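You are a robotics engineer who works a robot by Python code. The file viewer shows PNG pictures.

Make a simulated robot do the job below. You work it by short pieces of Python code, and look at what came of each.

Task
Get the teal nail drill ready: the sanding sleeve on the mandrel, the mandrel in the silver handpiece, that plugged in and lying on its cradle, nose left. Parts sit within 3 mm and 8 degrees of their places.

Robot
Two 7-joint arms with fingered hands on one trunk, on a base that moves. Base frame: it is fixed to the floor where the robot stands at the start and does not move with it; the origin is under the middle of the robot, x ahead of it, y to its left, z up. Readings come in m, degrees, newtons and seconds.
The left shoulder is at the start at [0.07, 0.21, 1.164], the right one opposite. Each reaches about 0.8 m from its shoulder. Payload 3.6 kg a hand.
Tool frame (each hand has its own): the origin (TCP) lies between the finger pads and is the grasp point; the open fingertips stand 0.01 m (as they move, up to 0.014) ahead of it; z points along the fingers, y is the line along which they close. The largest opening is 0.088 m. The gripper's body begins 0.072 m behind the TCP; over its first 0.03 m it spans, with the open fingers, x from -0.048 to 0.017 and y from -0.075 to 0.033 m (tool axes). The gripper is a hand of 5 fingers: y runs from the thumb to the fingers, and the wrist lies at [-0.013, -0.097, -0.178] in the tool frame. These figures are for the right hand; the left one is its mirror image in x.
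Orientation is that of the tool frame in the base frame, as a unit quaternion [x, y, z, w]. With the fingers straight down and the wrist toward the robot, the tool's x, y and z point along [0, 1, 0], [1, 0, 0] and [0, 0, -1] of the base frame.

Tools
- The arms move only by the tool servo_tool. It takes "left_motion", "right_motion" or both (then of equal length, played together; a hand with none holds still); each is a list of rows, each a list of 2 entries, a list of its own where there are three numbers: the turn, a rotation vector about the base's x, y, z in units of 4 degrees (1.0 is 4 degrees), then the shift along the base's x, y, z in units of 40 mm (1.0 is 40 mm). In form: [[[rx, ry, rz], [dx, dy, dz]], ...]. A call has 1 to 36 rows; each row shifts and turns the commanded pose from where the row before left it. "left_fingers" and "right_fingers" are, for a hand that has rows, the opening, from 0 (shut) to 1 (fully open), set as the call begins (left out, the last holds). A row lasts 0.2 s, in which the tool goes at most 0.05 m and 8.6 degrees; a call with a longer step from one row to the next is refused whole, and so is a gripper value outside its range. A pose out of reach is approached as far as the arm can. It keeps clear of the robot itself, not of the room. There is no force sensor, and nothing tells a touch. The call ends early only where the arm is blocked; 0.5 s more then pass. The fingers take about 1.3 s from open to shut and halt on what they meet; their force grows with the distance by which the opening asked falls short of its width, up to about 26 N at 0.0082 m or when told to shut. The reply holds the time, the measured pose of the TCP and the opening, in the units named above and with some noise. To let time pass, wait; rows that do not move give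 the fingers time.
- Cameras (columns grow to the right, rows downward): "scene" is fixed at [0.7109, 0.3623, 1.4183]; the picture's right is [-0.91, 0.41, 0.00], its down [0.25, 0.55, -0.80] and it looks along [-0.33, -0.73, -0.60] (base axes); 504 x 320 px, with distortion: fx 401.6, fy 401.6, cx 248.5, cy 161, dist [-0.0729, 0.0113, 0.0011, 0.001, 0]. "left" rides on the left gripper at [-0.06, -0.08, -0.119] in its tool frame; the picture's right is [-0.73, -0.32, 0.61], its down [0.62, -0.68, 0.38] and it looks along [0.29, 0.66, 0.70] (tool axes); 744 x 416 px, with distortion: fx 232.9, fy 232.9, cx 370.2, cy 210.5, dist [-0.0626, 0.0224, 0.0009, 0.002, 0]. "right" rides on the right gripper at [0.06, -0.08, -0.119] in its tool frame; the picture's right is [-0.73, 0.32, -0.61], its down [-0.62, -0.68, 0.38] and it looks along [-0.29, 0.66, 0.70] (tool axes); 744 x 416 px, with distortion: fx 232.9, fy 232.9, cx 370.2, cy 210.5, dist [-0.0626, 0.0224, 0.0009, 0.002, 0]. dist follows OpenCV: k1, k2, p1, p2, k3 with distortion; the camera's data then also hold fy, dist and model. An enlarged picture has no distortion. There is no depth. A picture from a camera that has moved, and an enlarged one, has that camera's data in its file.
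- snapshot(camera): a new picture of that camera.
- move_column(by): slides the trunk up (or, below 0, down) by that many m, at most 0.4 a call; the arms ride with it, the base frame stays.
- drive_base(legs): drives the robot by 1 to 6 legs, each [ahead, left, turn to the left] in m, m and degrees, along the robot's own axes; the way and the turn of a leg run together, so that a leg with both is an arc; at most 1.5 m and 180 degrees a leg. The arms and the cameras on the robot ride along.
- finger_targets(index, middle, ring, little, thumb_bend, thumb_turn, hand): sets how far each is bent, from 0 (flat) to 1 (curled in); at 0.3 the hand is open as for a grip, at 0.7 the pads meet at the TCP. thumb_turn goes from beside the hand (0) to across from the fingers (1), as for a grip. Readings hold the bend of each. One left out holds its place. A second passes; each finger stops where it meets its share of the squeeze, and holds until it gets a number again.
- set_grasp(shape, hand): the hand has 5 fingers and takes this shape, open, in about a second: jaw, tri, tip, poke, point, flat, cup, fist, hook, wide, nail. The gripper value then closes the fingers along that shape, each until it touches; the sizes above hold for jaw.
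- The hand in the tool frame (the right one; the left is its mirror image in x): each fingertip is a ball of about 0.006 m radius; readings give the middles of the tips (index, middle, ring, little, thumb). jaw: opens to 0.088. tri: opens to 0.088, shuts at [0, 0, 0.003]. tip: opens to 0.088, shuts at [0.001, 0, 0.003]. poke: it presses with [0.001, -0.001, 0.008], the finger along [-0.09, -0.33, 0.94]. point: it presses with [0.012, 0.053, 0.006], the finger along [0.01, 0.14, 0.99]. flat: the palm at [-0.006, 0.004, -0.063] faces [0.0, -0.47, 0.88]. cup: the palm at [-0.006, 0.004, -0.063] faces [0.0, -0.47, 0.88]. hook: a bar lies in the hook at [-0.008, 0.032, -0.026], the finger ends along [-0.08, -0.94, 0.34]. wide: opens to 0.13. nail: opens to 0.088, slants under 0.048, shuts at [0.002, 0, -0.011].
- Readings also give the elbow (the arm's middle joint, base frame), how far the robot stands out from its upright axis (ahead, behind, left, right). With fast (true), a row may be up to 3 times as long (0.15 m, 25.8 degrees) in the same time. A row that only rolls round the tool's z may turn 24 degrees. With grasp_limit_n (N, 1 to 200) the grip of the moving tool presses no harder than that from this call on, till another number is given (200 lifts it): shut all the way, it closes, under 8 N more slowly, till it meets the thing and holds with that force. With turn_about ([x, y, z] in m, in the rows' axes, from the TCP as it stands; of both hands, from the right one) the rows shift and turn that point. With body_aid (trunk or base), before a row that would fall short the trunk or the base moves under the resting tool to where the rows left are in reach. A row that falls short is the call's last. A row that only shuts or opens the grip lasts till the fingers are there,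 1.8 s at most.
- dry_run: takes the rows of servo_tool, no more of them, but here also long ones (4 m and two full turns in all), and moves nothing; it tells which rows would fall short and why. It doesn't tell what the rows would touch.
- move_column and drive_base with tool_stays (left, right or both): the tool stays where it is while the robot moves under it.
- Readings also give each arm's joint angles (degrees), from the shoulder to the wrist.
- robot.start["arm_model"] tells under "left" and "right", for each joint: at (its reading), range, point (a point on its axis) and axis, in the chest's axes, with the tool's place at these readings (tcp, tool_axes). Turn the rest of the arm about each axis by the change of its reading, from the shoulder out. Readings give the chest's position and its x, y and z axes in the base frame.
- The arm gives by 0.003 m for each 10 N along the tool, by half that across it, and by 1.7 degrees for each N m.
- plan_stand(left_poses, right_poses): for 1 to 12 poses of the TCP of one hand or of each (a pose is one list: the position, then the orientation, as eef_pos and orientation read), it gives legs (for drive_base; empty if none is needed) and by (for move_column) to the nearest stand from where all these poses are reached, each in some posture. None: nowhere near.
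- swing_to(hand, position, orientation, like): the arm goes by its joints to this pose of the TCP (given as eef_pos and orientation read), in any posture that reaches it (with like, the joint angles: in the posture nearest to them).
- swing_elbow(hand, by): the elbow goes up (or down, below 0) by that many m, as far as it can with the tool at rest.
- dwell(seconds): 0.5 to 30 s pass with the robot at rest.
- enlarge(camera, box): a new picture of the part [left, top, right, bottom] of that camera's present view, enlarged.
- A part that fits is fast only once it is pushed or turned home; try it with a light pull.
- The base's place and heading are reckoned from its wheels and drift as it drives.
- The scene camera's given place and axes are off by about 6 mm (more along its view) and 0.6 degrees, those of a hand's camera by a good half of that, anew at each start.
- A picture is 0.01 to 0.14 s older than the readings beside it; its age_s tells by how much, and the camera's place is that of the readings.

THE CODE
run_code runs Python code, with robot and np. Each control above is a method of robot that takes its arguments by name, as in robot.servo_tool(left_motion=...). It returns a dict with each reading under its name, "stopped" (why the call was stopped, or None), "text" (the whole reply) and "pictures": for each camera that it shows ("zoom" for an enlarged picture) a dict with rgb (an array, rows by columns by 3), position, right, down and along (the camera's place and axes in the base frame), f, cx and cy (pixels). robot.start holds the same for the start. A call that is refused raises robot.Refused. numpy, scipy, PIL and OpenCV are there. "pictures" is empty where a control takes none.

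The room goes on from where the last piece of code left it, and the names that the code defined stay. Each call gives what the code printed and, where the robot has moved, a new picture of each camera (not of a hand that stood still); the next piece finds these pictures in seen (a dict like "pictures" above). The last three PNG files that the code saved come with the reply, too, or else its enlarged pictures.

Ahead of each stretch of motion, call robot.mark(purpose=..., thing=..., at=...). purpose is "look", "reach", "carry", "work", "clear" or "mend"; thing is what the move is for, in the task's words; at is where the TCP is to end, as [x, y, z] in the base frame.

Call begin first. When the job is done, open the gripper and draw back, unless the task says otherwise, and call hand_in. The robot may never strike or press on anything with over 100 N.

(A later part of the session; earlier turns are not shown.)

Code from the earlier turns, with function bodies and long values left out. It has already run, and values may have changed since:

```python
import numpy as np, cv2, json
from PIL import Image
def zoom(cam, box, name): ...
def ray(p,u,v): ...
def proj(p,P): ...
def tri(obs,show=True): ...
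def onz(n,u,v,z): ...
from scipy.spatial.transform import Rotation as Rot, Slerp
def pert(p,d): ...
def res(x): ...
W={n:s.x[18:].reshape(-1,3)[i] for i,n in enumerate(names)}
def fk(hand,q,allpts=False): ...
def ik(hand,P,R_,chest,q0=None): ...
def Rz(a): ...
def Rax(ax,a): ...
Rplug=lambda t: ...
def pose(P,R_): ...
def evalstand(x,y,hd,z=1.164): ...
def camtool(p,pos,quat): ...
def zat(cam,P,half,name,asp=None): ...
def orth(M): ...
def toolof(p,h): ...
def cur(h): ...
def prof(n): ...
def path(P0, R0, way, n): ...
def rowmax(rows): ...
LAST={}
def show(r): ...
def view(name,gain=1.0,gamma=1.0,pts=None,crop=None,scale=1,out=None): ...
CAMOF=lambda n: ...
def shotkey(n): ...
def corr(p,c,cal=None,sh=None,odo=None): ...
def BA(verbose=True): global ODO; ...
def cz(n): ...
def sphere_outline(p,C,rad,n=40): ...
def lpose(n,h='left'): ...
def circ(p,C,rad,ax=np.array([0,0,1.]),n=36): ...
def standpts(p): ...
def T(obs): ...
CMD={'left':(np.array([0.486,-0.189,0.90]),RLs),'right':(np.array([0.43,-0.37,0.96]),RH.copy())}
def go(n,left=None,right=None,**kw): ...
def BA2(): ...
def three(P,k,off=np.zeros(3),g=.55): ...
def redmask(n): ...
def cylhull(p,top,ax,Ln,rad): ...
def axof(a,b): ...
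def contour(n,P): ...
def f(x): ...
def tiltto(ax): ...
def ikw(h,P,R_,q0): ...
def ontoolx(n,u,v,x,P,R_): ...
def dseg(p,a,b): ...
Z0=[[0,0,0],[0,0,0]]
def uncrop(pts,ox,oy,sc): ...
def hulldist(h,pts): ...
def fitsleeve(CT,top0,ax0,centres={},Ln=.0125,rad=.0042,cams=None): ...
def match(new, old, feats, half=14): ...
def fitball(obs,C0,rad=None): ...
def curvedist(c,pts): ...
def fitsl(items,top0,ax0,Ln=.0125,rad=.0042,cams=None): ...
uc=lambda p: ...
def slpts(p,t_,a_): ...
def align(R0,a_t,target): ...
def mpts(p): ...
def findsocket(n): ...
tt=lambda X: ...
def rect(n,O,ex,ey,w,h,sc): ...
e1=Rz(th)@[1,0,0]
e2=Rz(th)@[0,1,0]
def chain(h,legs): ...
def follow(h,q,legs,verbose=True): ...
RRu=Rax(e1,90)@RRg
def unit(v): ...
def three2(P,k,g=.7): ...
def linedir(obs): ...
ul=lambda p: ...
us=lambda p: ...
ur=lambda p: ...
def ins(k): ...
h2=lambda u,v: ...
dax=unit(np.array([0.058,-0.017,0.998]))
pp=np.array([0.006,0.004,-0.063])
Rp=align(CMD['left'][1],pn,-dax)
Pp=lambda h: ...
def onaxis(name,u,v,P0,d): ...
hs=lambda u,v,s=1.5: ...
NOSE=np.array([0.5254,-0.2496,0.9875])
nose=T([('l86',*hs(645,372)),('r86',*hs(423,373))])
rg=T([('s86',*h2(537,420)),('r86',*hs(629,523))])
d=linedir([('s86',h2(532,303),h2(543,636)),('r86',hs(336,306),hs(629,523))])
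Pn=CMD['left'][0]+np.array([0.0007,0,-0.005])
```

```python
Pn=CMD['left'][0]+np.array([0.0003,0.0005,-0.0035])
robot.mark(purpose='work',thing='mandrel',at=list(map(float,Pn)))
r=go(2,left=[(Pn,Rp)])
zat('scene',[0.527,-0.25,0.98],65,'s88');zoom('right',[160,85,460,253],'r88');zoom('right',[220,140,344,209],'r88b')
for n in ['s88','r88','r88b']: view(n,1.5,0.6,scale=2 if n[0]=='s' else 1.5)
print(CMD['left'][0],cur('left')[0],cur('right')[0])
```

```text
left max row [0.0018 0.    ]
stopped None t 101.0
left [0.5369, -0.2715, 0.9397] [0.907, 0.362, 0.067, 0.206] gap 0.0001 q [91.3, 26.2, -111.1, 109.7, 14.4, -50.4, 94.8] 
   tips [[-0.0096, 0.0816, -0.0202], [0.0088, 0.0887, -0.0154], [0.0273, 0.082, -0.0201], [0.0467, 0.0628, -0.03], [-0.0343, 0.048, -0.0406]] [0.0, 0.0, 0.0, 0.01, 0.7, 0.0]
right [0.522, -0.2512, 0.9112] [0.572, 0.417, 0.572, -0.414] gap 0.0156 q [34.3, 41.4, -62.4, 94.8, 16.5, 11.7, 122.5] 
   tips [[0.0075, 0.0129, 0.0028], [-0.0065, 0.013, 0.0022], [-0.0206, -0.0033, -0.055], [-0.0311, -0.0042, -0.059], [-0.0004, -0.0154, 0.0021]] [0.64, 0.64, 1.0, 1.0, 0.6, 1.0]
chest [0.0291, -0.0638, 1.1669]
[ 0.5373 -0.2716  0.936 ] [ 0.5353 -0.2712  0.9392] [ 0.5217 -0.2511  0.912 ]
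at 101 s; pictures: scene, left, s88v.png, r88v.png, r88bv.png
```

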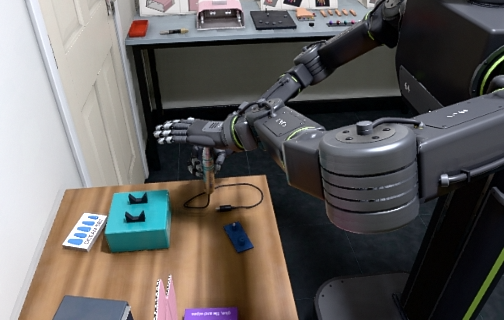

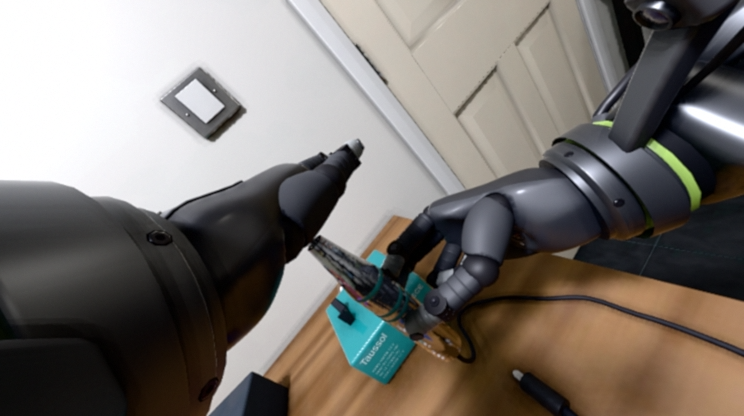

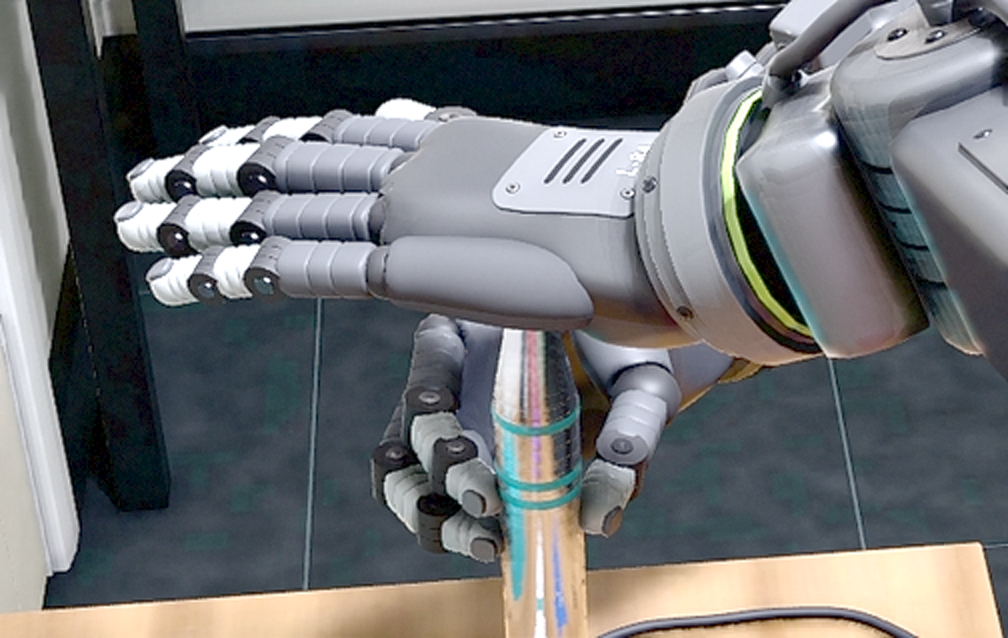

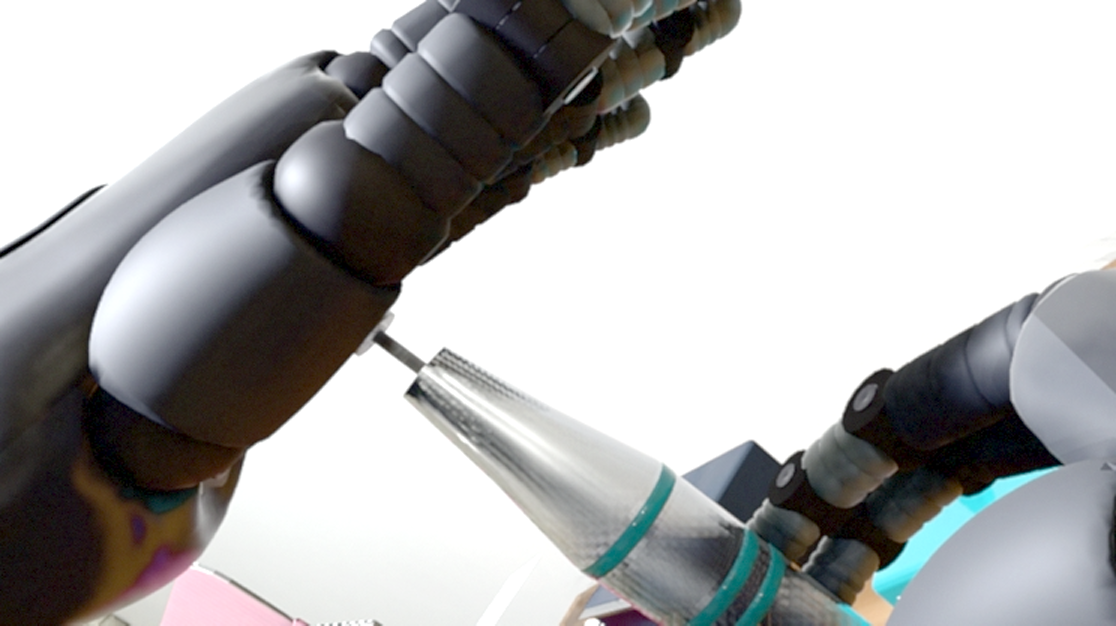

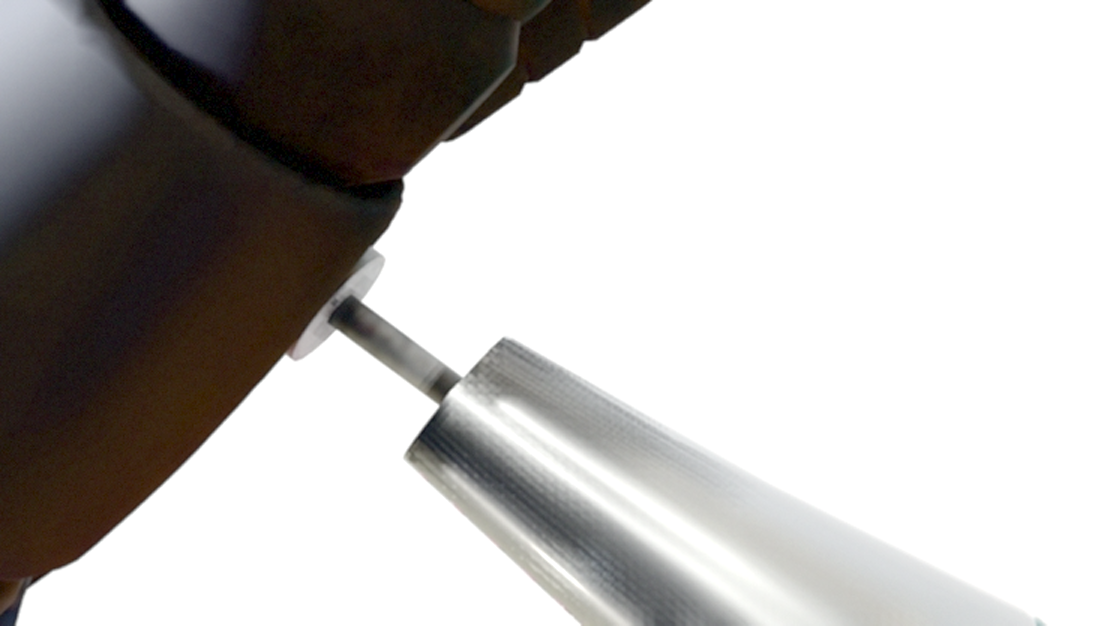

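```python
Pn=CMD['left'][0]+np.array([0.0003,0.0,-0.006])
robot.mark(purpose='work',thing='mandrel',at=list(map(float,Pn)))
r=go(3,left=[(Pn,Rp)])
zat('scene',[0.527,-0.25,0.98],65,'s89');zoom('right',[160,85,460,253],'r89');zoom('right',[220,140,344,209],'r89b')
for n in ['s89','r89','r89b']: view(n,1.5,0.6,scale=2 if n[0]=='s' else 1.5)
print(CMD['left'][0],cur('left')[0],cur('right')[0])
```

```text
left max row [0.002 0.   ]
stopped None t 101.9
left [0.5371, -0.2702, 0.9375] [0.907, 0.362, 0.066, 0.205] gap 0.0001 q [90.8, 26.3, -111.1, 109.6, 14.1, -50.3, 94.8] 
   tips [[-0.0096, 0.0816, -0.0202], [0.0088, 0.0887, -0.0154], [0.0273, 0.082, -0.0201], [0.0467, 0.0628, -0.03], [-0.0343, 0.048, -0.0406]] [0.0, 0.0, 0.0, 0.01, 0.7, 0.0]
right [0.5202, -0.2509, 0.9113] [0.573, 0.417, 0.571, -0.415] gap 0.0157 q [34.2, 41.4, -62.4, 94.7, 16.5, 11.8, 122.4] 
   tips [[0.0075, 0.0129, 0.0028], [-0.0065, 0.013, 0.0022], [-0.0206, -0.0033, -0.055], [-0.0311, -0.0042, -0.059], [-0.0023, -0.0148, 0.0014]] [0.64, 0.64, 1.0, 1.0, 0.6, 1.0]
chest [0.0291, -0.0638, 1.1669]
[ 0.5376 -0.2716  0.93  ] [ 0.5374 -0.271   0.9367] [ 0.5217 -0.2511  0.9109]
at 102 s; pictures: scene, left, s89v.png, r89v.png, r89bv.png
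```

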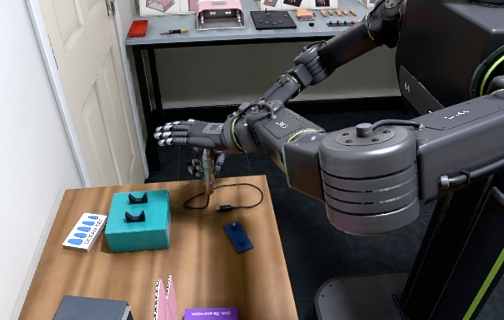

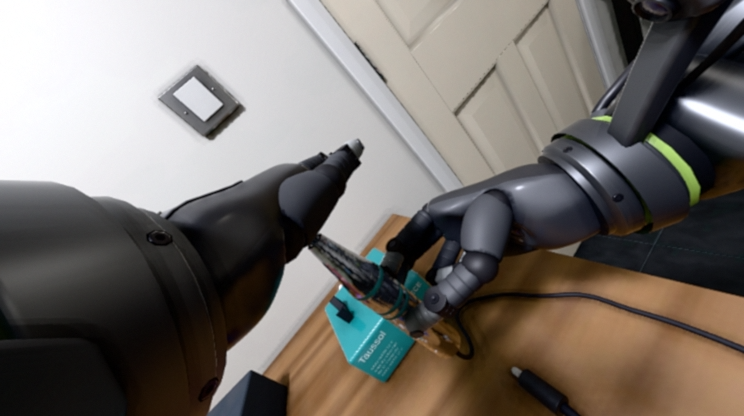

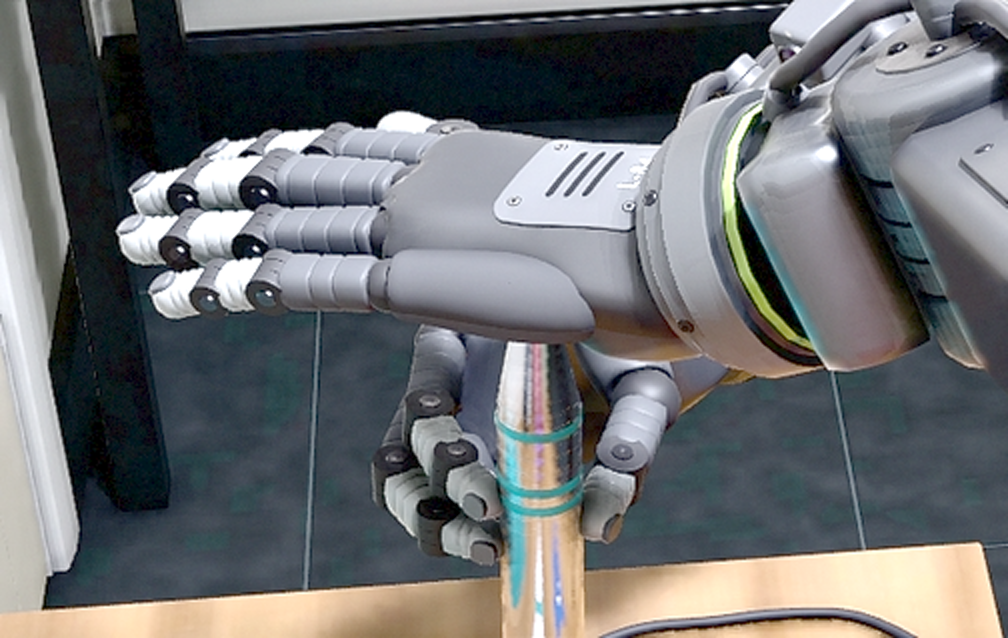

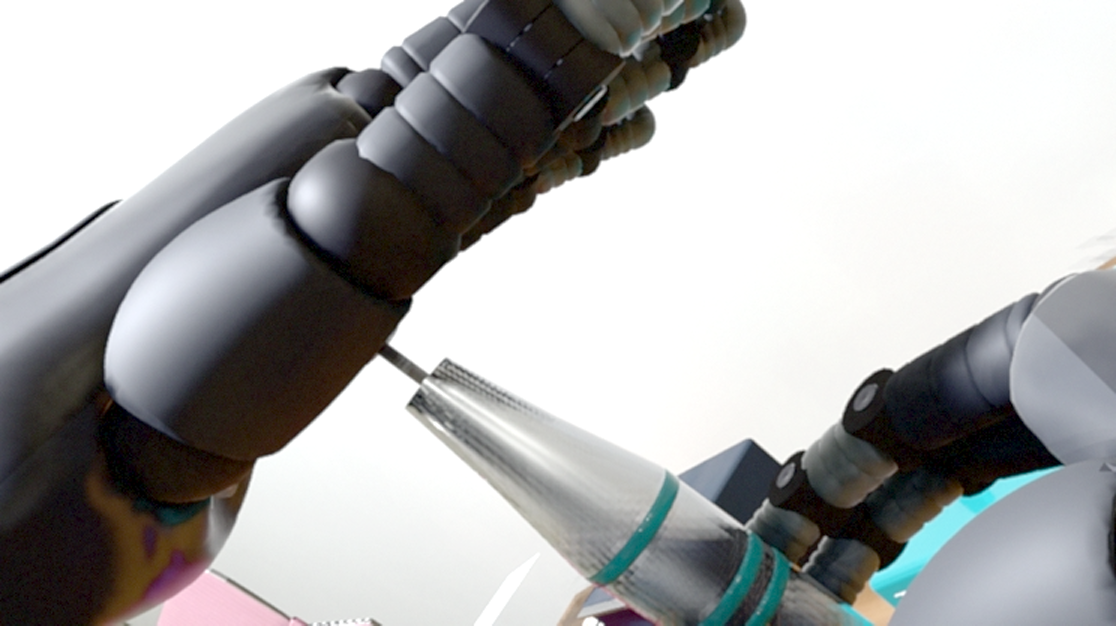

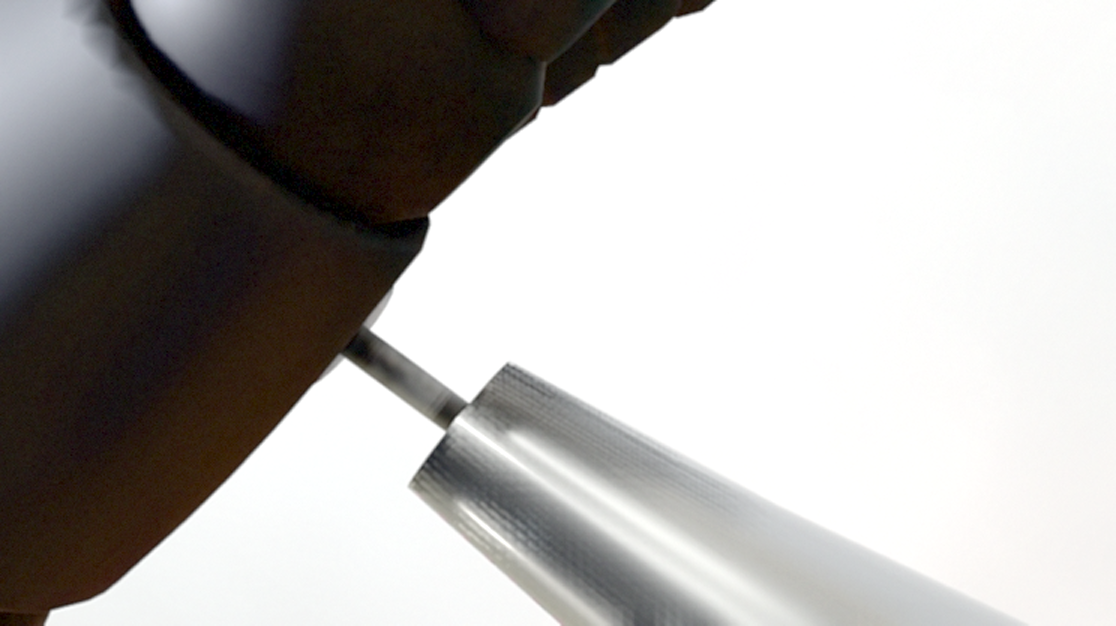

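```python
zat('left',[0.50,-0.275,0.895],80,'l90');view('l90',1.4,0.7,scale=2)
zat('scene',[0.49,-0.26,0.79],42,'s90');view('s90',1.2,0.8,scale=2)
zat('right',[0.49,-0.26,0.79],80,'r90');view('r90',1.2,0.8,scale=2)
print({k:np.round(v,4) for k,v in W.items()})
```

```text
{'sleeve': array([ 0.4866, -0.1893,  0.8083]), 'mandrel': array([ 0.4845, -0.1447,  0.8225]), 'c1': array([ 0.5048, -0.2066,  0.7823]), 'c2': array([ 0.4693, -0.2074,  0.7816]), 'c3': array([ 0.4681, -0.128 ,  0.7827]), 'c4': array([ 0.5032, -0.1272,  0.7827]), 'b1': array([ 0.6328, -0.1992,  0.8404]), 'b2': array([ 0.5971, -0.3103,  0.8395]), 'b3': array([ 0.7077, -0.3457,  0.8404]), 'b4': array([ 0.7436, -0.235 ,  0.8411]), 'b5': array([ 0.6334, -0.1994,  0.7824]), 'socket': array([ 0.6046, -0.2815,  0.8097]), 'cr1': array([ 0.6813, -0.242 ,  0.8497]), 'cr2': array([ 0.6647, -0.2934,  0.85  ]), 'nose': array([ 0.5803, -0.1351,  0.7913]), 'tail': array([ 0.539 , -0.2623,  0.7909]), 'ptip': array([ 0.5077, -0.2627,  0.786 ]), 'pfront': array([ 0.4981, -0.2594,  0.7878]), 'pback': array([ 0.4742, -0.2514,  0.7874]), 'prel': array([ 0.4643, -0.2483,  0.7868]), 'c1b': array([ 0.5086, -0.2019,  0.7821]), 'c2b': array([ 0.473 , -0.2039,  0.7818]), 'c3b': array([ 0.4689, -0.1245,  0.7823]), 'c4b': array([ 0.504 , -0.1229,  0.7826]), 'mandrelb': array([ 0.4878, -0.1399,  0.8225]), 'stop': array([ 0.4967, -0.1823,  0.808 ]), 'flb': array([ 0.4877, -0.1404,  0.8087]), 'hob': array([ 0.4873, -0.1411,  0.7949]), 'hoc': array([ 0.4912, -0.1481,  0.7951]), 'hod': array([ 0.4912, -0.1477,  0.7953]), 'nose1': array([ 0.5191, -0.2499,  0.9867]), 'ring1': array([ 0.5182, -0.2498,  0.9475]), 'tip1': array([ 0.5192, -0.2512,  1.01  ]), 'top1': array([ 0.5189, -0.2514,  1.049 ])}
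at 102 s; pictures: s90v.png, r90.png, r90v.png
```

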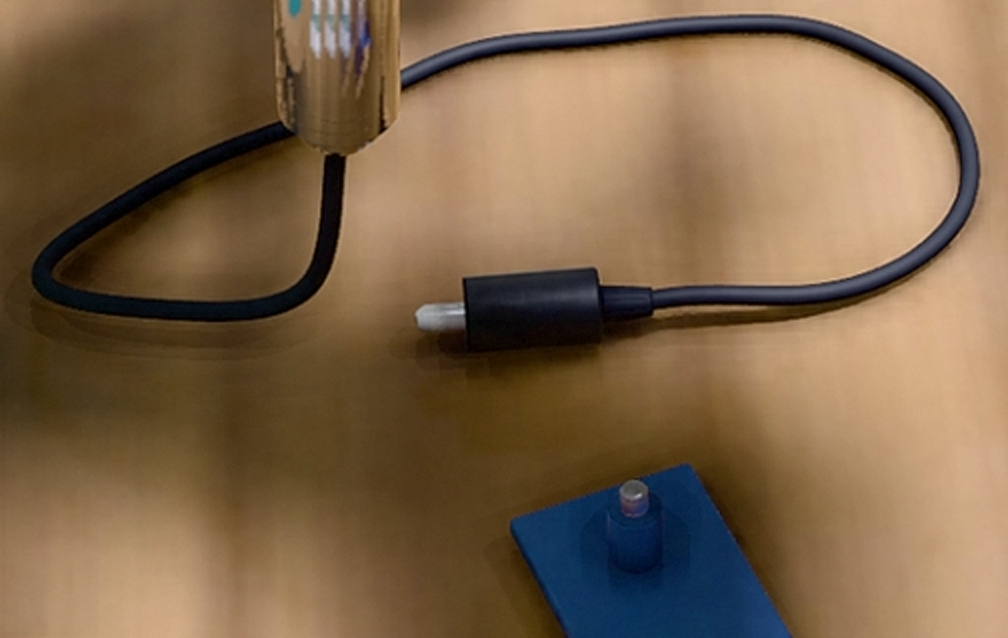

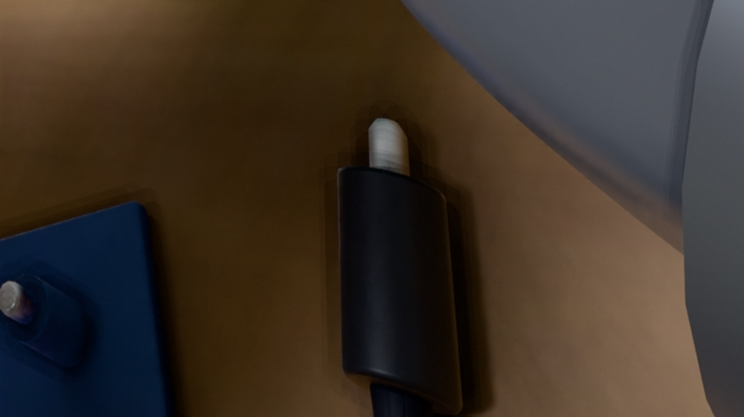

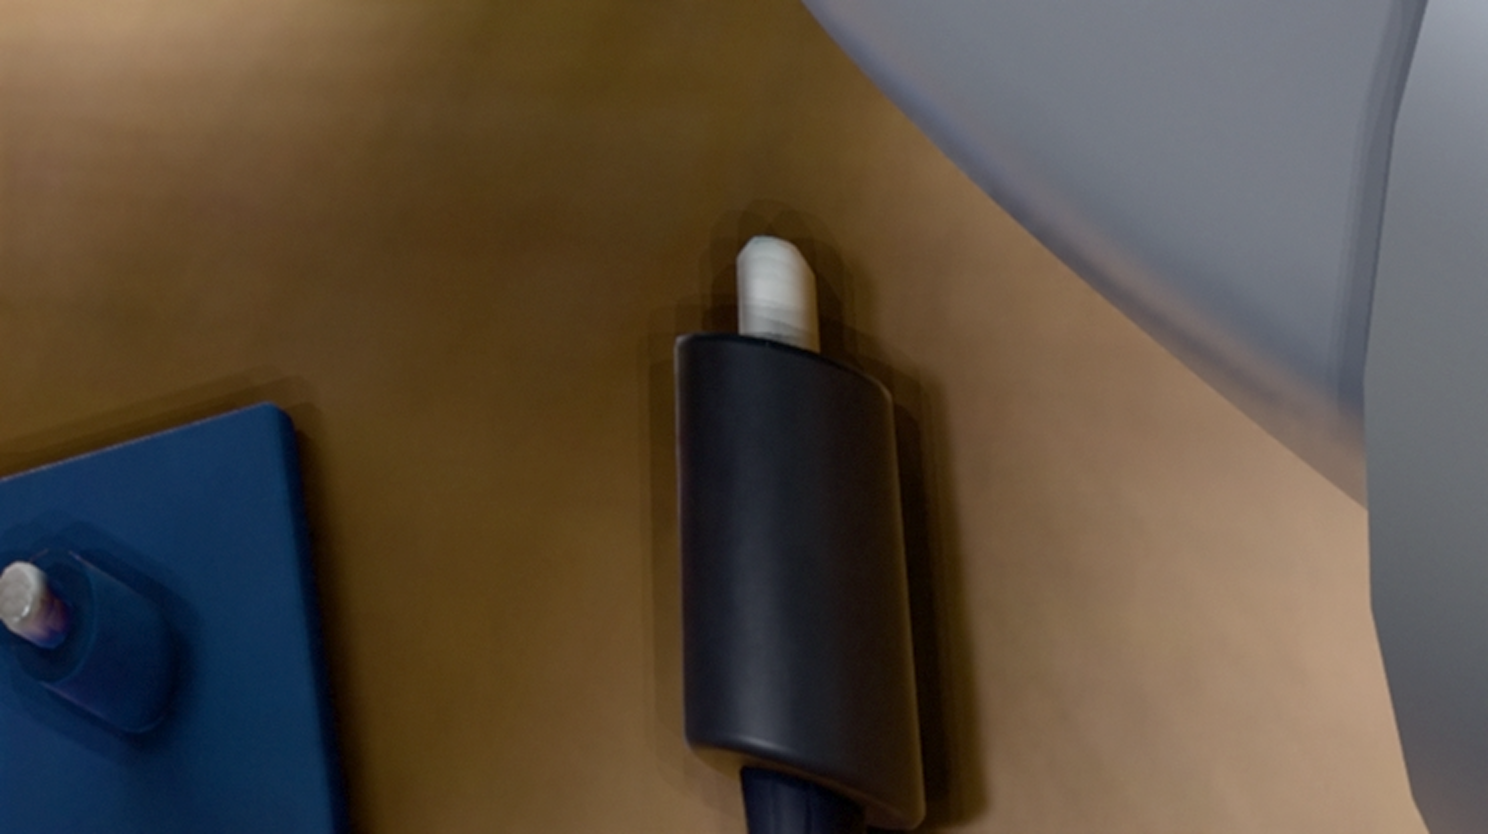

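View /tmp/l90v.png

```text
The path /tmp/l90v.png does not exist. Please provide a valid path.
```

```python
import os;print(os.getcwd())
view('l90',1.4,0.7,scale=2,out='l90w')
a=T([('s90',*h2(416,318)),('r90',*h2(768,240))])
b=T([('s90',*h2(466,314)),('r90',*h2(783,368))])
c=T([('s90',*h2(600,303)),('r90',*h2(803,782))])
print(unit(a-c),np.linalg.norm(b-c),np.linalg.norm(a-b))
for n,pts in [('s90',[(416,318),(466,314),(600,303),(652,300),(466,277),(469,352)]),('r90',[(768,240),(783,368),(803,782),(676,340),(892,396)])]:
    for p_ in pts: print(n,p_,onz(cz(n),*h2(*p_),0.7865))
```

```text
/workdir/runs/start0
[ 0.5074 -0.2626  0.7871] res mm [np.float64(0.5), np.float64(0.5)]
[ 0.4984 -0.2601  0.7867] res mm [np.float64(0.7), np.float64(0.7)]
[ 0.4739 -0.2522  0.7866] res mm [np.float64(0.7), np.float64(0.7)]
[ 0.9551 -0.2959  0.015 ] 0.025741935643464293 0.009334085337530936
s90 (416, 318) [ 0.5068 -0.2628  0.7865]
s90 (466, 314) [ 0.4977 -0.2599  0.7865]
s90 (600, 303) [ 0.4733 -0.2519  0.7865]
s90 (652, 300) [ 0.4639 -0.2485  0.7865]
s90 (466, 277) [ 0.4941 -0.2694  0.7865]
s90 (469, 352) [ 0.5009 -0.25    0.7865]
r90 (768, 240) [ 0.5082 -0.2625  0.7865]
r90 (783, 368) [ 0.4992 -0.2603  0.7865]
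r90 (803, 782) [ 0.4746 -0.2524  0.7865]
r90 (676, 340) [ 0.5031 -0.2525  0.7865]
r90 (892, 396) [ 0.4956 -0.2677  0.7865]
at 102 s; pictures: l90w.png
```

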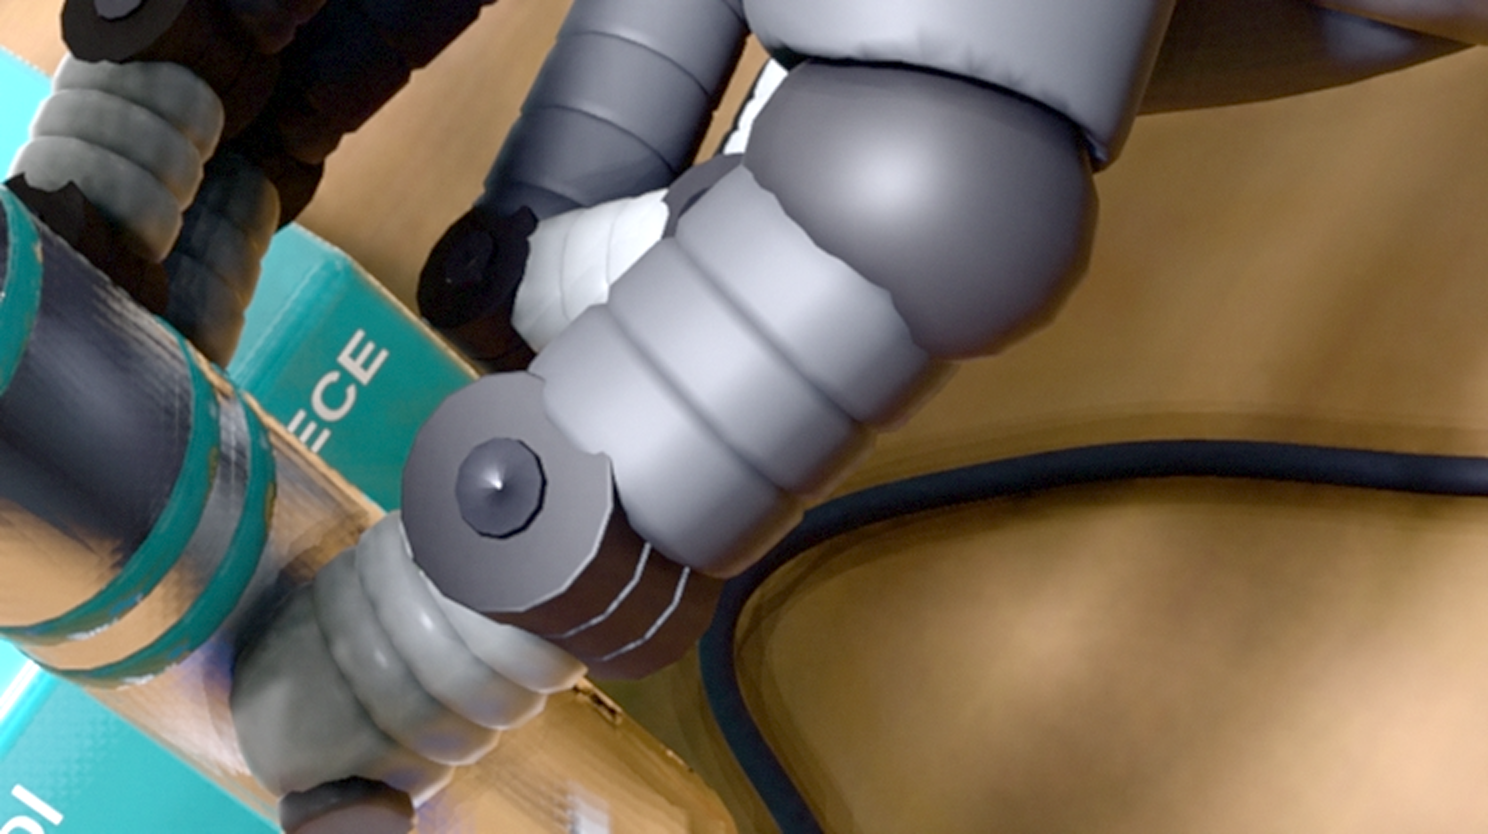

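```python
def raytool(name,u,v,P,R_):
    o,r=ray(cz(name),u,v);return R_.T@(o-P),R_.T@r
def meet(rs):
    A=sum(np.eye(3)-np.outer(r,r) for o,r in rs);b=sum((np.eye(3)-np.outer(r,r))@o for o,r in rs);x=np.linalg.solve(A,b)
    return x,[round(1000*np.linalg.norm(np.cross(x-o,r)),1) for o,r in rs]
Pa=np.array([0.5203,-0.25,0.914]);Pb=np.array([0.5203,-0.2505,0.911])
print('ring PIP',meet([raytool('l83',*h2(1055,400),Pa,RRu),raytool('l90',*h2(470,260),Pb,RRu)]))
print('thumb IP',meet([raytool('l83',*h2(1198,601),Pa,RRu),raytool('l90',*h2(500,486),Pb,RRu),raytool('s83',*h2(598,297),Pa,RRu)]))
print('index PIP',meet([raytool('l83',*h2(888,267),Pa,RRu),raytool('s83',*h2(401,258),Pa,RRu)]))
o,r=raytool('l83',*h2(1225,400),Pa,RRu);print('ring DIP', o+r*((-0.017-o[0])/r[0]))
o,r=raytool('l83',*h2(1055,400),Pa,RRu);print('ring PIP', o+r*((-0.017-o[0])/r[0]))
for p_ in [(1020,420),(1050,445),(1100,478),(1190,478),(1250,470)]:
    o,r=raytool('l83',*h2(*p_),Pa,RRu);print(p_, o+r*((-0.017-o[0])/r[0]),o+r*((-0.03-o[0])/r[0]))
```

```text
ring PIP (array([-0.0158,  0.0149, -0.029 ]), [np.float64(0.3), np.float64(0.3)])
thumb IP (array([ 0.0083, -0.0233, -0.0136]), [np.float64(0.6), np.float64(0.6), np.float64(0.3)])
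index PIP (array([ 0.0161,  0.0279, -0.0274]), [np.float64(0.2), np.float64(0.2)])
ring DIP [-0.017  -0.0034 -0.0406]
ring PIP [-0.017   0.0154 -0.0289]
(1020, 420) [-0.017   0.018  -0.0239] [-0.03    0.0243 -0.0257]
(1050, 445) [-0.017   0.0126 -0.0231] [-0.03    0.0187 -0.0249]
(1100, 478) [-0.017   0.0047 -0.0229] [-0.03    0.0104 -0.0246]
(1190, 478) [-0.017  -0.0049 -0.0292] [-0.03    0.0003 -0.0313]
(1250, 470) [-0.017  -0.0105 -0.0341] [-0.03   -0.0056 -0.0364]
at 102 s; pictures: none, as the robot has not moved
```

```python
for p_ in [(0,470),(500,437),(960,405)]: print('edge',onz(cz('s83'),*h2(*p_),0.7795))
for p_ in [(652,300),(800,295),(900,272),(965,180),(900,65),(770,22),(500,48),(405,80),(290,130),(150,180),(42,270)]: print('cable',onz(cz('s90'),*h2(*p_),0.7815))
PF=np.array([0.4984,-0.2601,0.7867]);PB=np.array([0.4739,-0.2522,0.7867]);SK=W['socket']
tt=12;RP=Rplug(tt);print(np.round(RP,3))
Gp=PF-0.016*e1-RP@np.array([0,0,0.003])+np.array([0,0,0.0012]);Gs=Gp+(SK-PF);print(Gp,Gs)
up=np.array([0,0,1.])
legs=[(4,[(CMD['left'][0]+0.035*up,Rp)]),(12,[(Gp+0.12*up,RP),(Gp+0.03*up,RP)]),(4,[(Gp,RP)]),(8,[(Gp+0.025*up,RP),(Gs-0.02*e1,RP)]),(3,[(Gs,RP)])]
follow('left',LAST['left_joint angles'],legs)
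print(robot.dry_run(left_motion=chain('left',legs))['text'][:900])
print(np.degrees(Rot.from_matrix(RP@Rp.T).magnitude()))
```

```text
edge [ 0.6386 -0.4301  0.7795]
edge [ 0.4884 -0.3788  0.7795]
edge [ 0.3467 -0.3313  0.7795]
cable [ 0.462  -0.2534  0.7815]
cable [ 0.4354 -0.2427  0.7815]
cable [ 0.4151 -0.2404  0.7815]
cable [ 0.3921 -0.2589  0.7815]
cable [ 0.389  -0.2959  0.7815]
cable [ 0.4077 -0.3194  0.7815]
cable [ 0.4616 -0.3352  0.7815]
cable [ 0.4829 -0.334   0.7815]
cable [ 0.5093 -0.3294  0.7815]
cable [ 0.5397 -0.3269  0.7815]
cable [ 0.5669 -0.3109  0.7815]
[[ 0.931 -0.307  0.198]
 [-0.301 -0.952 -0.064]
 [ 0.208 -0.    -0.978]]
[ 0.4826 -0.255   0.7908] [ 0.5888 -0.2764  0.8138]
[  94.   26. -110.  110.   18.  -50.   94.] 0.0 elbow [0.4659 0.1338 1.1787]
[ 104.    5. -145.   91.   26.    4.   62.] 0.0 elbow [0.4502 0.0312 1.2196]
[  98.    5. -144.   87.   24.    3.   60.] 0.0 elbow [0.4534 0.0302 1.1909]
[  96.    1. -147.   64.   11.   22.   76.] 0.0 elbow [0.4478 0.0115 1.1803]
[  94.   -1. -147.   56.    9.   27.   78.] 0.0 elbow [0.4448 0.0032 1.1656]
every row is in reach
left fingertips at the last pose, as now bent (base frame): [[0.55, -0.348, 0.832], [0.566, -0.362, 0.832], [0.584, -0.361, 0.84], [0.606, -0.348, 0.854], [0.534, -0.308, 0.847]]
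64.89876983362849
at 102 s; pictures: scene
```

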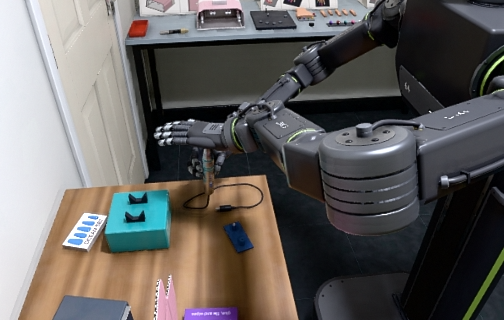

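```python
PRa=SK-0.005*e1-0.11*e2;PRa[2]=0.915;print(PRa)
L0=CMD['left'][0]
Lway=[(L0+0.03*up,Rp),(L0+np.array([-0.015,0.01,0.075]),Rot.from_rotvec(0.2*Rot.from_matrix(RP@Rp.T).as_rotvec()).as_matrix()@Rp),(Gp+np.array([0,0.01,0.19]),Rot.from_rotvec(0.65*Rot.from_matrix(RP@Rp.T).as_rotvec()).as_matrix()@Rp),(Gp+0.11*up,RP)]
n=17
lrows=path(*CMD['left'],Lway,n)
rrows=[Z0]*5+path(*CMD['right'],[(PRa,RRu)],8)+[Z0]*4
print(rowmax(lrows),rowmax(rrows))
def poses(h,rows):
    P,R_=CMD[h];out=[]
    for row in rows:
        P=P+np.array(row[1])*.04;R_=Rot.from_rotvec(np.radians(np.array(row[0])*4)).as_matrix()@R_;out.append((P,R_))
    return out
tipsL=np.array(LAST['left_fingertips'])
Lpts=np.vstack([tipsL]+[(1-s)*tipsL+s*np.array([[-0.008,0.025,-0.06],[0.008,0.025,-0.06],[0.022,0.025,-0.06],[0.035,0.02,-0.065],[-0.02,-0.01,-0.07]]) for s in(.25,.5,.75,1)]+[[pp,[-0.06,-0.08,-0.119],[0.0,-0.03,-0.08]]])
Rpts=np.array([[x,0,0] for x in np.linspace(-0.06,0.097,17)]+[[0.012,0.03,-0.03],[0.012,0.03,-0.06],[0.008,-0.03,-0.03],[0.008,-0.04,-0.07],[0.06,-0.08,-0.119],[0,-0.04,-0.11]])
for i,((Pl,Rl),(Pr,Rr)) in enumerate(zip(poses('left',lrows),poses('right',rrows))):
    A=Pl+Lpts@Rl.T;B=Pr+Rpts@Rr.T;D=np.linalg.norm(A[:,None]-B[None],axis=2);k=np.unravel_index(D.argmin(),D.shape)
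    print(i,Pl.round(3),Pr.round(3),round(D.min(),3),k[0],k[1])
print(robot.dry_run(left_motion=lrows,right_motion=rrows)['text'][:600])
```

```text
[ 0.566  -0.3846  0.915 ]
(np.float64(0.02181835834939675), np.float64(7.196658952327776)) (np.float64(0.02996017808653684), np.float64(0.0))
0 [ 0.538 -0.272  0.933] [ 0.52  -0.25   0.915] 0.008 25 14
1 [ 0.538 -0.272  0.941] [ 0.52  -0.25   0.915] 0.008 25 15
2 [ 0.538 -0.272  0.955] [ 0.52  -0.25   0.915] 0.008 25 16
3 [ 0.537 -0.271  0.971] [ 0.52  -0.25   0.915] 0.02 25 16
4 [ 0.531 -0.267  0.992] [ 0.52  -0.25   0.915] 0.04 25 16
5 [ 0.523 -0.262  1.005] [ 0.521 -0.254  0.915] 0.055 25 16
6 [ 0.513 -0.257  1.004] [ 0.526 -0.267  0.915] 0.053 16 16
7 [ 0.5   -0.252  0.999] [ 0.533 -0.289  0.915] 0.04 7 16
8 [ 0.489 -0.247  0.992] [ 0.543 -0.317  0.915] 0.029 2 16
9 [ 0.483 -0.245  0.983] [ 0.553 -0.346  0.915] 0.05 2 16
10 [ 0.483 -0.245  0.971] [ 0.56  -0.368  0.915] 0.073 2 16
11 [ 0.483 -0.247  0.954] [ 0.565 -0.381  0.915] 0.087 3 15
12 [ 0.483 -0.249  0.935] [ 0.566 -0.385  0.915] 0.089 3 13
13 [ 0.483 -0.252  0.92 ] [ 0.566 -0.385  0.915] 0.085 2 19
14 [ 0.483 -0.254  0.909] [ 0.566 -0.385  0.915] 0.082 2 19
15 [ 0.483 -0.255  0.903] [ 0.566 -0.385  0.915] 0.081 2 19
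16 [ 0.483 -0.255  0.901] [ 0.566 -0.385  0.915] 0.081 2 19
every row is in reach
left fingertips at the last pose, as now bent (base frame): [[0.444, -0.327, 0.919], [0.46, -0.341, 0.919], [0.478, -0.339, 0.927], [0.5, -0.326, 0.941], [0.428, -0.286, 0.934]]
right fingertips at the last pose, as now bent (base frame): [[0.58, -0.386, 0.922], [0.58, -0.387, 0.908], [0.546, -0.436, 0.894], [0.545, -0.44, 0.884], [0.553, -0.379, 0.913]]
at 102 s; pictures: scene
```

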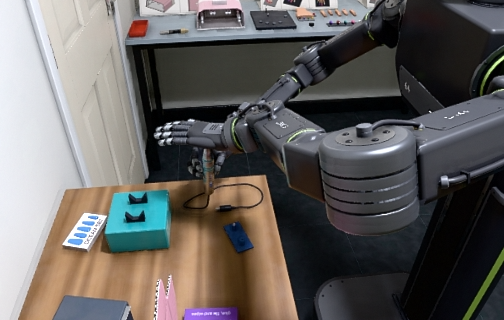

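```python
rv=Rot.from_matrix(RP@Rp.T).as_rotvec();Ri=lambda s:Rot.from_rotvec(s*rv).as_matrix()@Rp
Lway=[(L0+0.03*up,Rp),(L0+np.array([-0.015,0.01,0.085]),Ri(.2)),(Gp+np.array([0,0.015,0.205]),Ri(.65)),(Gp+0.09*up,RP)]
lrows=path(*CMD['left'],Lway,17)
rrows=[Z0]*4+path(*CMD['right'],[(PRa,RRu)],9)+[Z0]*4
print(rowmax(lrows),rowmax(rrows))
ds=[]
for i,((Pl,Rl),(Pr,Rr)) in enumerate(zip(poses('left',lrows),poses('right',rrows))):
    A=Pl+Lpts@Rl.T;B=Pr+Rpts@Rr.T;ds.append(np.linalg.norm(A[:,None]-B[None],axis=2).min())
print(np.round(ds,3))
assert min(ds[4:])>0.037
robot.mark(purpose='reach',thing='plug',at=list(map(float,Gp+0.09*up)))
r=robot.servo_tool(left_motion=lrows,right_motion=rrows);CMD['left']=(Gp+0.09*up,RP);CMD['right']=(PRa,RRu);show(r)
r=robot.set_grasp(shape='tri',hand='left');show(r)
for c in ['scene','left','right']:
    p=robot.snapshot(camera=c)['pictures'][c]
    Image.fromarray(cv2.resize(p['rgb'],None,fx=2 if c=='scene' else 1.5,fy=2 if c=='scene' else 1.5,interpolation=cv2.INTER_CUBIC)).save(c+'_now.png')
```

```text
(np.float64(0.02752704240035023), np.float64(7.196658952327776)) (np.float64(0.02745790845463919), np.float64(0.0))
[0.008 0.008 0.007 0.021 0.047 0.067 0.058 0.045 0.046 0.065 0.079 0.09  0.091 0.083 0.081 0.082 0.082]
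stopped None t 106.2
left [0.4826, -0.2538, 0.8811] [0.983, -0.154, 0.103, 0.016] gap 0.0001 q [116.1, 4.1, -147.1, 97.7, 35.1, 7.1, 59.6] 
   tips [[-0.0096, 0.0816, -0.0202], [0.0088, 0.0887, -0.0154], [0.0273, 0.082, -0.0201], [0.0467, 0.0628, -0.03], [-0.0343, 0.048, -0.0406]] [0.0, 0.0, 0.0, 0.01, 0.7, 0.0]
right [0.566, -0.3847, 0.9147] [0.572, 0.416, 0.572, -0.415] gap 0.0145 q [51.7, 44.2, -76.0, 68.6, 14.4, 35.1, 138.9] 
   tips [[0.0083, 0.0132, 0.0033], [-0.0061, 0.0139, 0.0029], [-0.0206, -0.0033, -0.055], [-0.0311, -0.0042, -0.059], [-0.0023, -0.0148, 0.0014]] [0.64, 0.63, 1.0, 1.0, 0.61, 1.0]
chest [0.028, -0.0648, 1.1665]
stopped None t 107.1
left [0.4826, -0.2537, 0.8811] [0.983, -0.154, 0.103, 0.016] gap 0.0842 q [116.1, 4.2, -147.1, 97.7, 35.1, 7.1, 59.5] 
   tips [[-0.0065, 0.0525, 0.0009], [0.0059, 0.0544, 0.0035], [0.0214, -0.0062, -0.0423], [0.0322, -0.0061, -0.0468], [-0.0081, -0.0442, 0.0031]] [0.28, 0.27, 0.93, 0.92, 0.33, 0.88]
right [0.566, -0.3847, 0.9147] [0.572, 0.416, 0.573, -0.415] gap 0.015 q [51.7, 44.2, -76.0, 68.6, 14.4, 35.1, 138.9] 
   tips [[0.0083, 0.0132, 0.0033], [-0.0061, 0.0139, 0.0029], [-0.0206, -0.0033, -0.055], [-0.0311, -0.0042, -0.059], [0.0002, -0.0154, 0.0023]] [0.64, 0.63, 1.0, 1.0, 0.61, 1.0]
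chest [0.0281, -0.0647, 1.1665]
at 107 s; pictures: scene, right, left, scene_now.png, left_now.png, right_now.png
```

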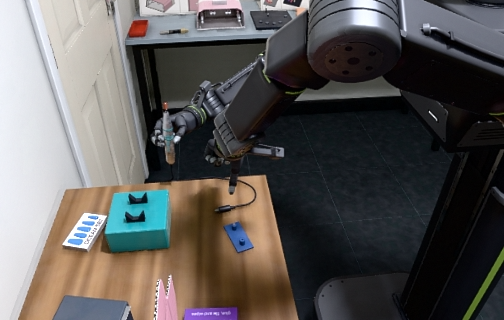

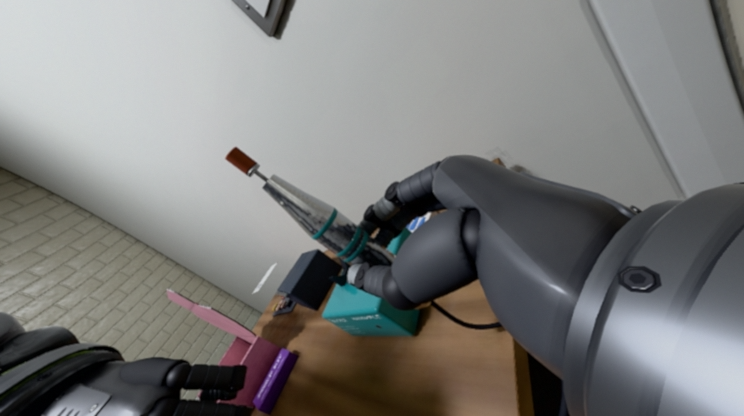

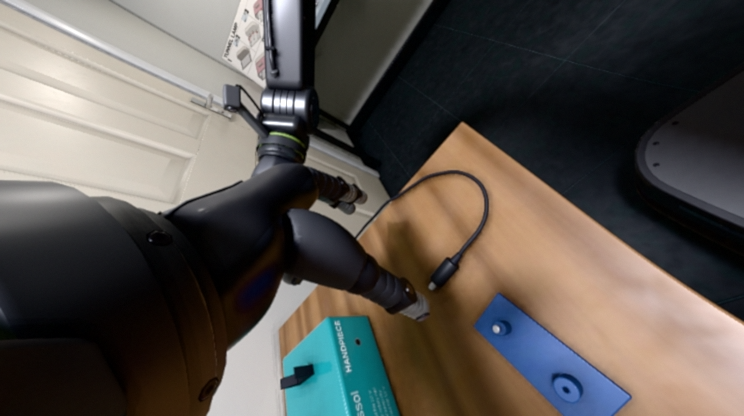

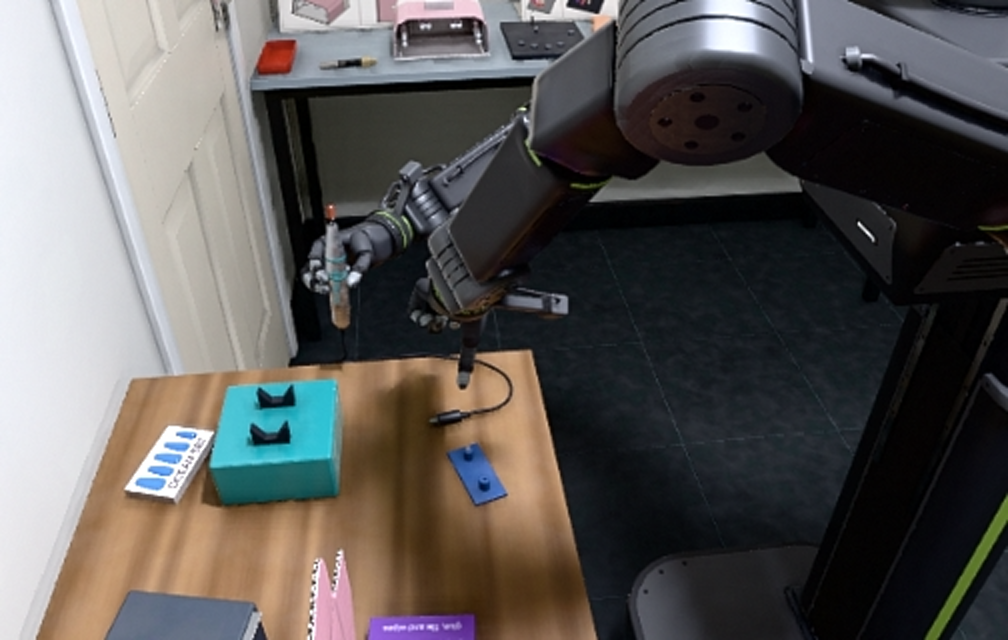

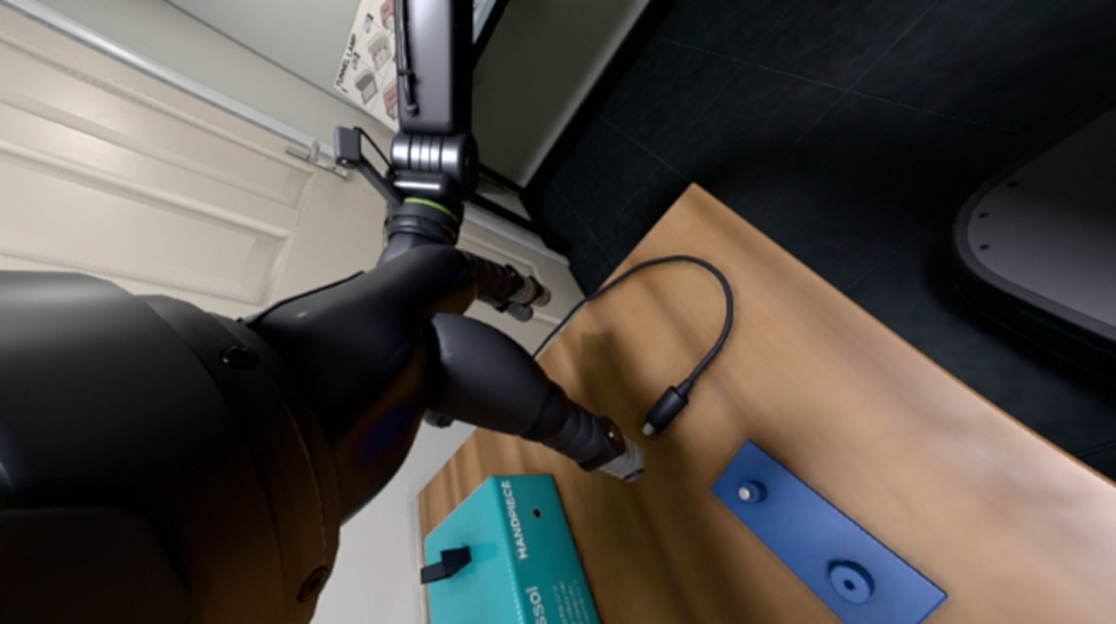

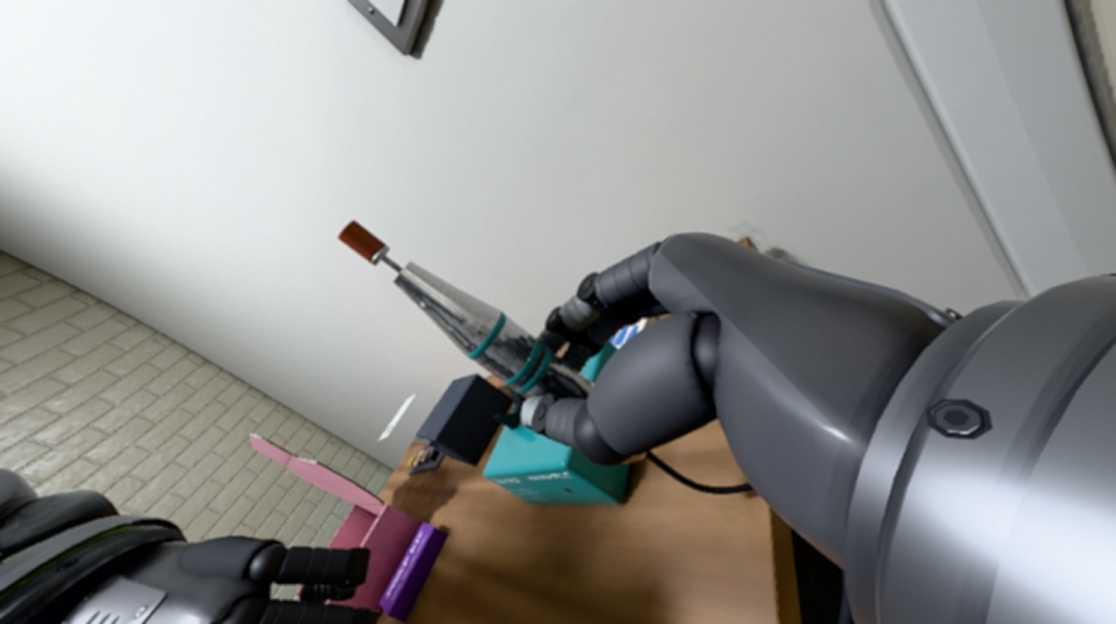

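```python
zat('scene',[0.485,-0.256,0.787],42,'s91');zat('left',[0.485,-0.256,0.787],62,'l91')
zat('left',SK,62,'l92');zat('right',SK,62,'r92');zat('scene',SK,42,'s92');zoom('right',[200,130,344,211],'r93')
view('s91',1.3,0.8,scale=2);view('l91',1.3,0.8,scale=1.5);view('l92',1.2,0.9,scale=1.5,pts=[proj(cz('l92'),SK)])
```

```text
at 107 s; pictures: s91v.png, l91v.png, l92v.png
```

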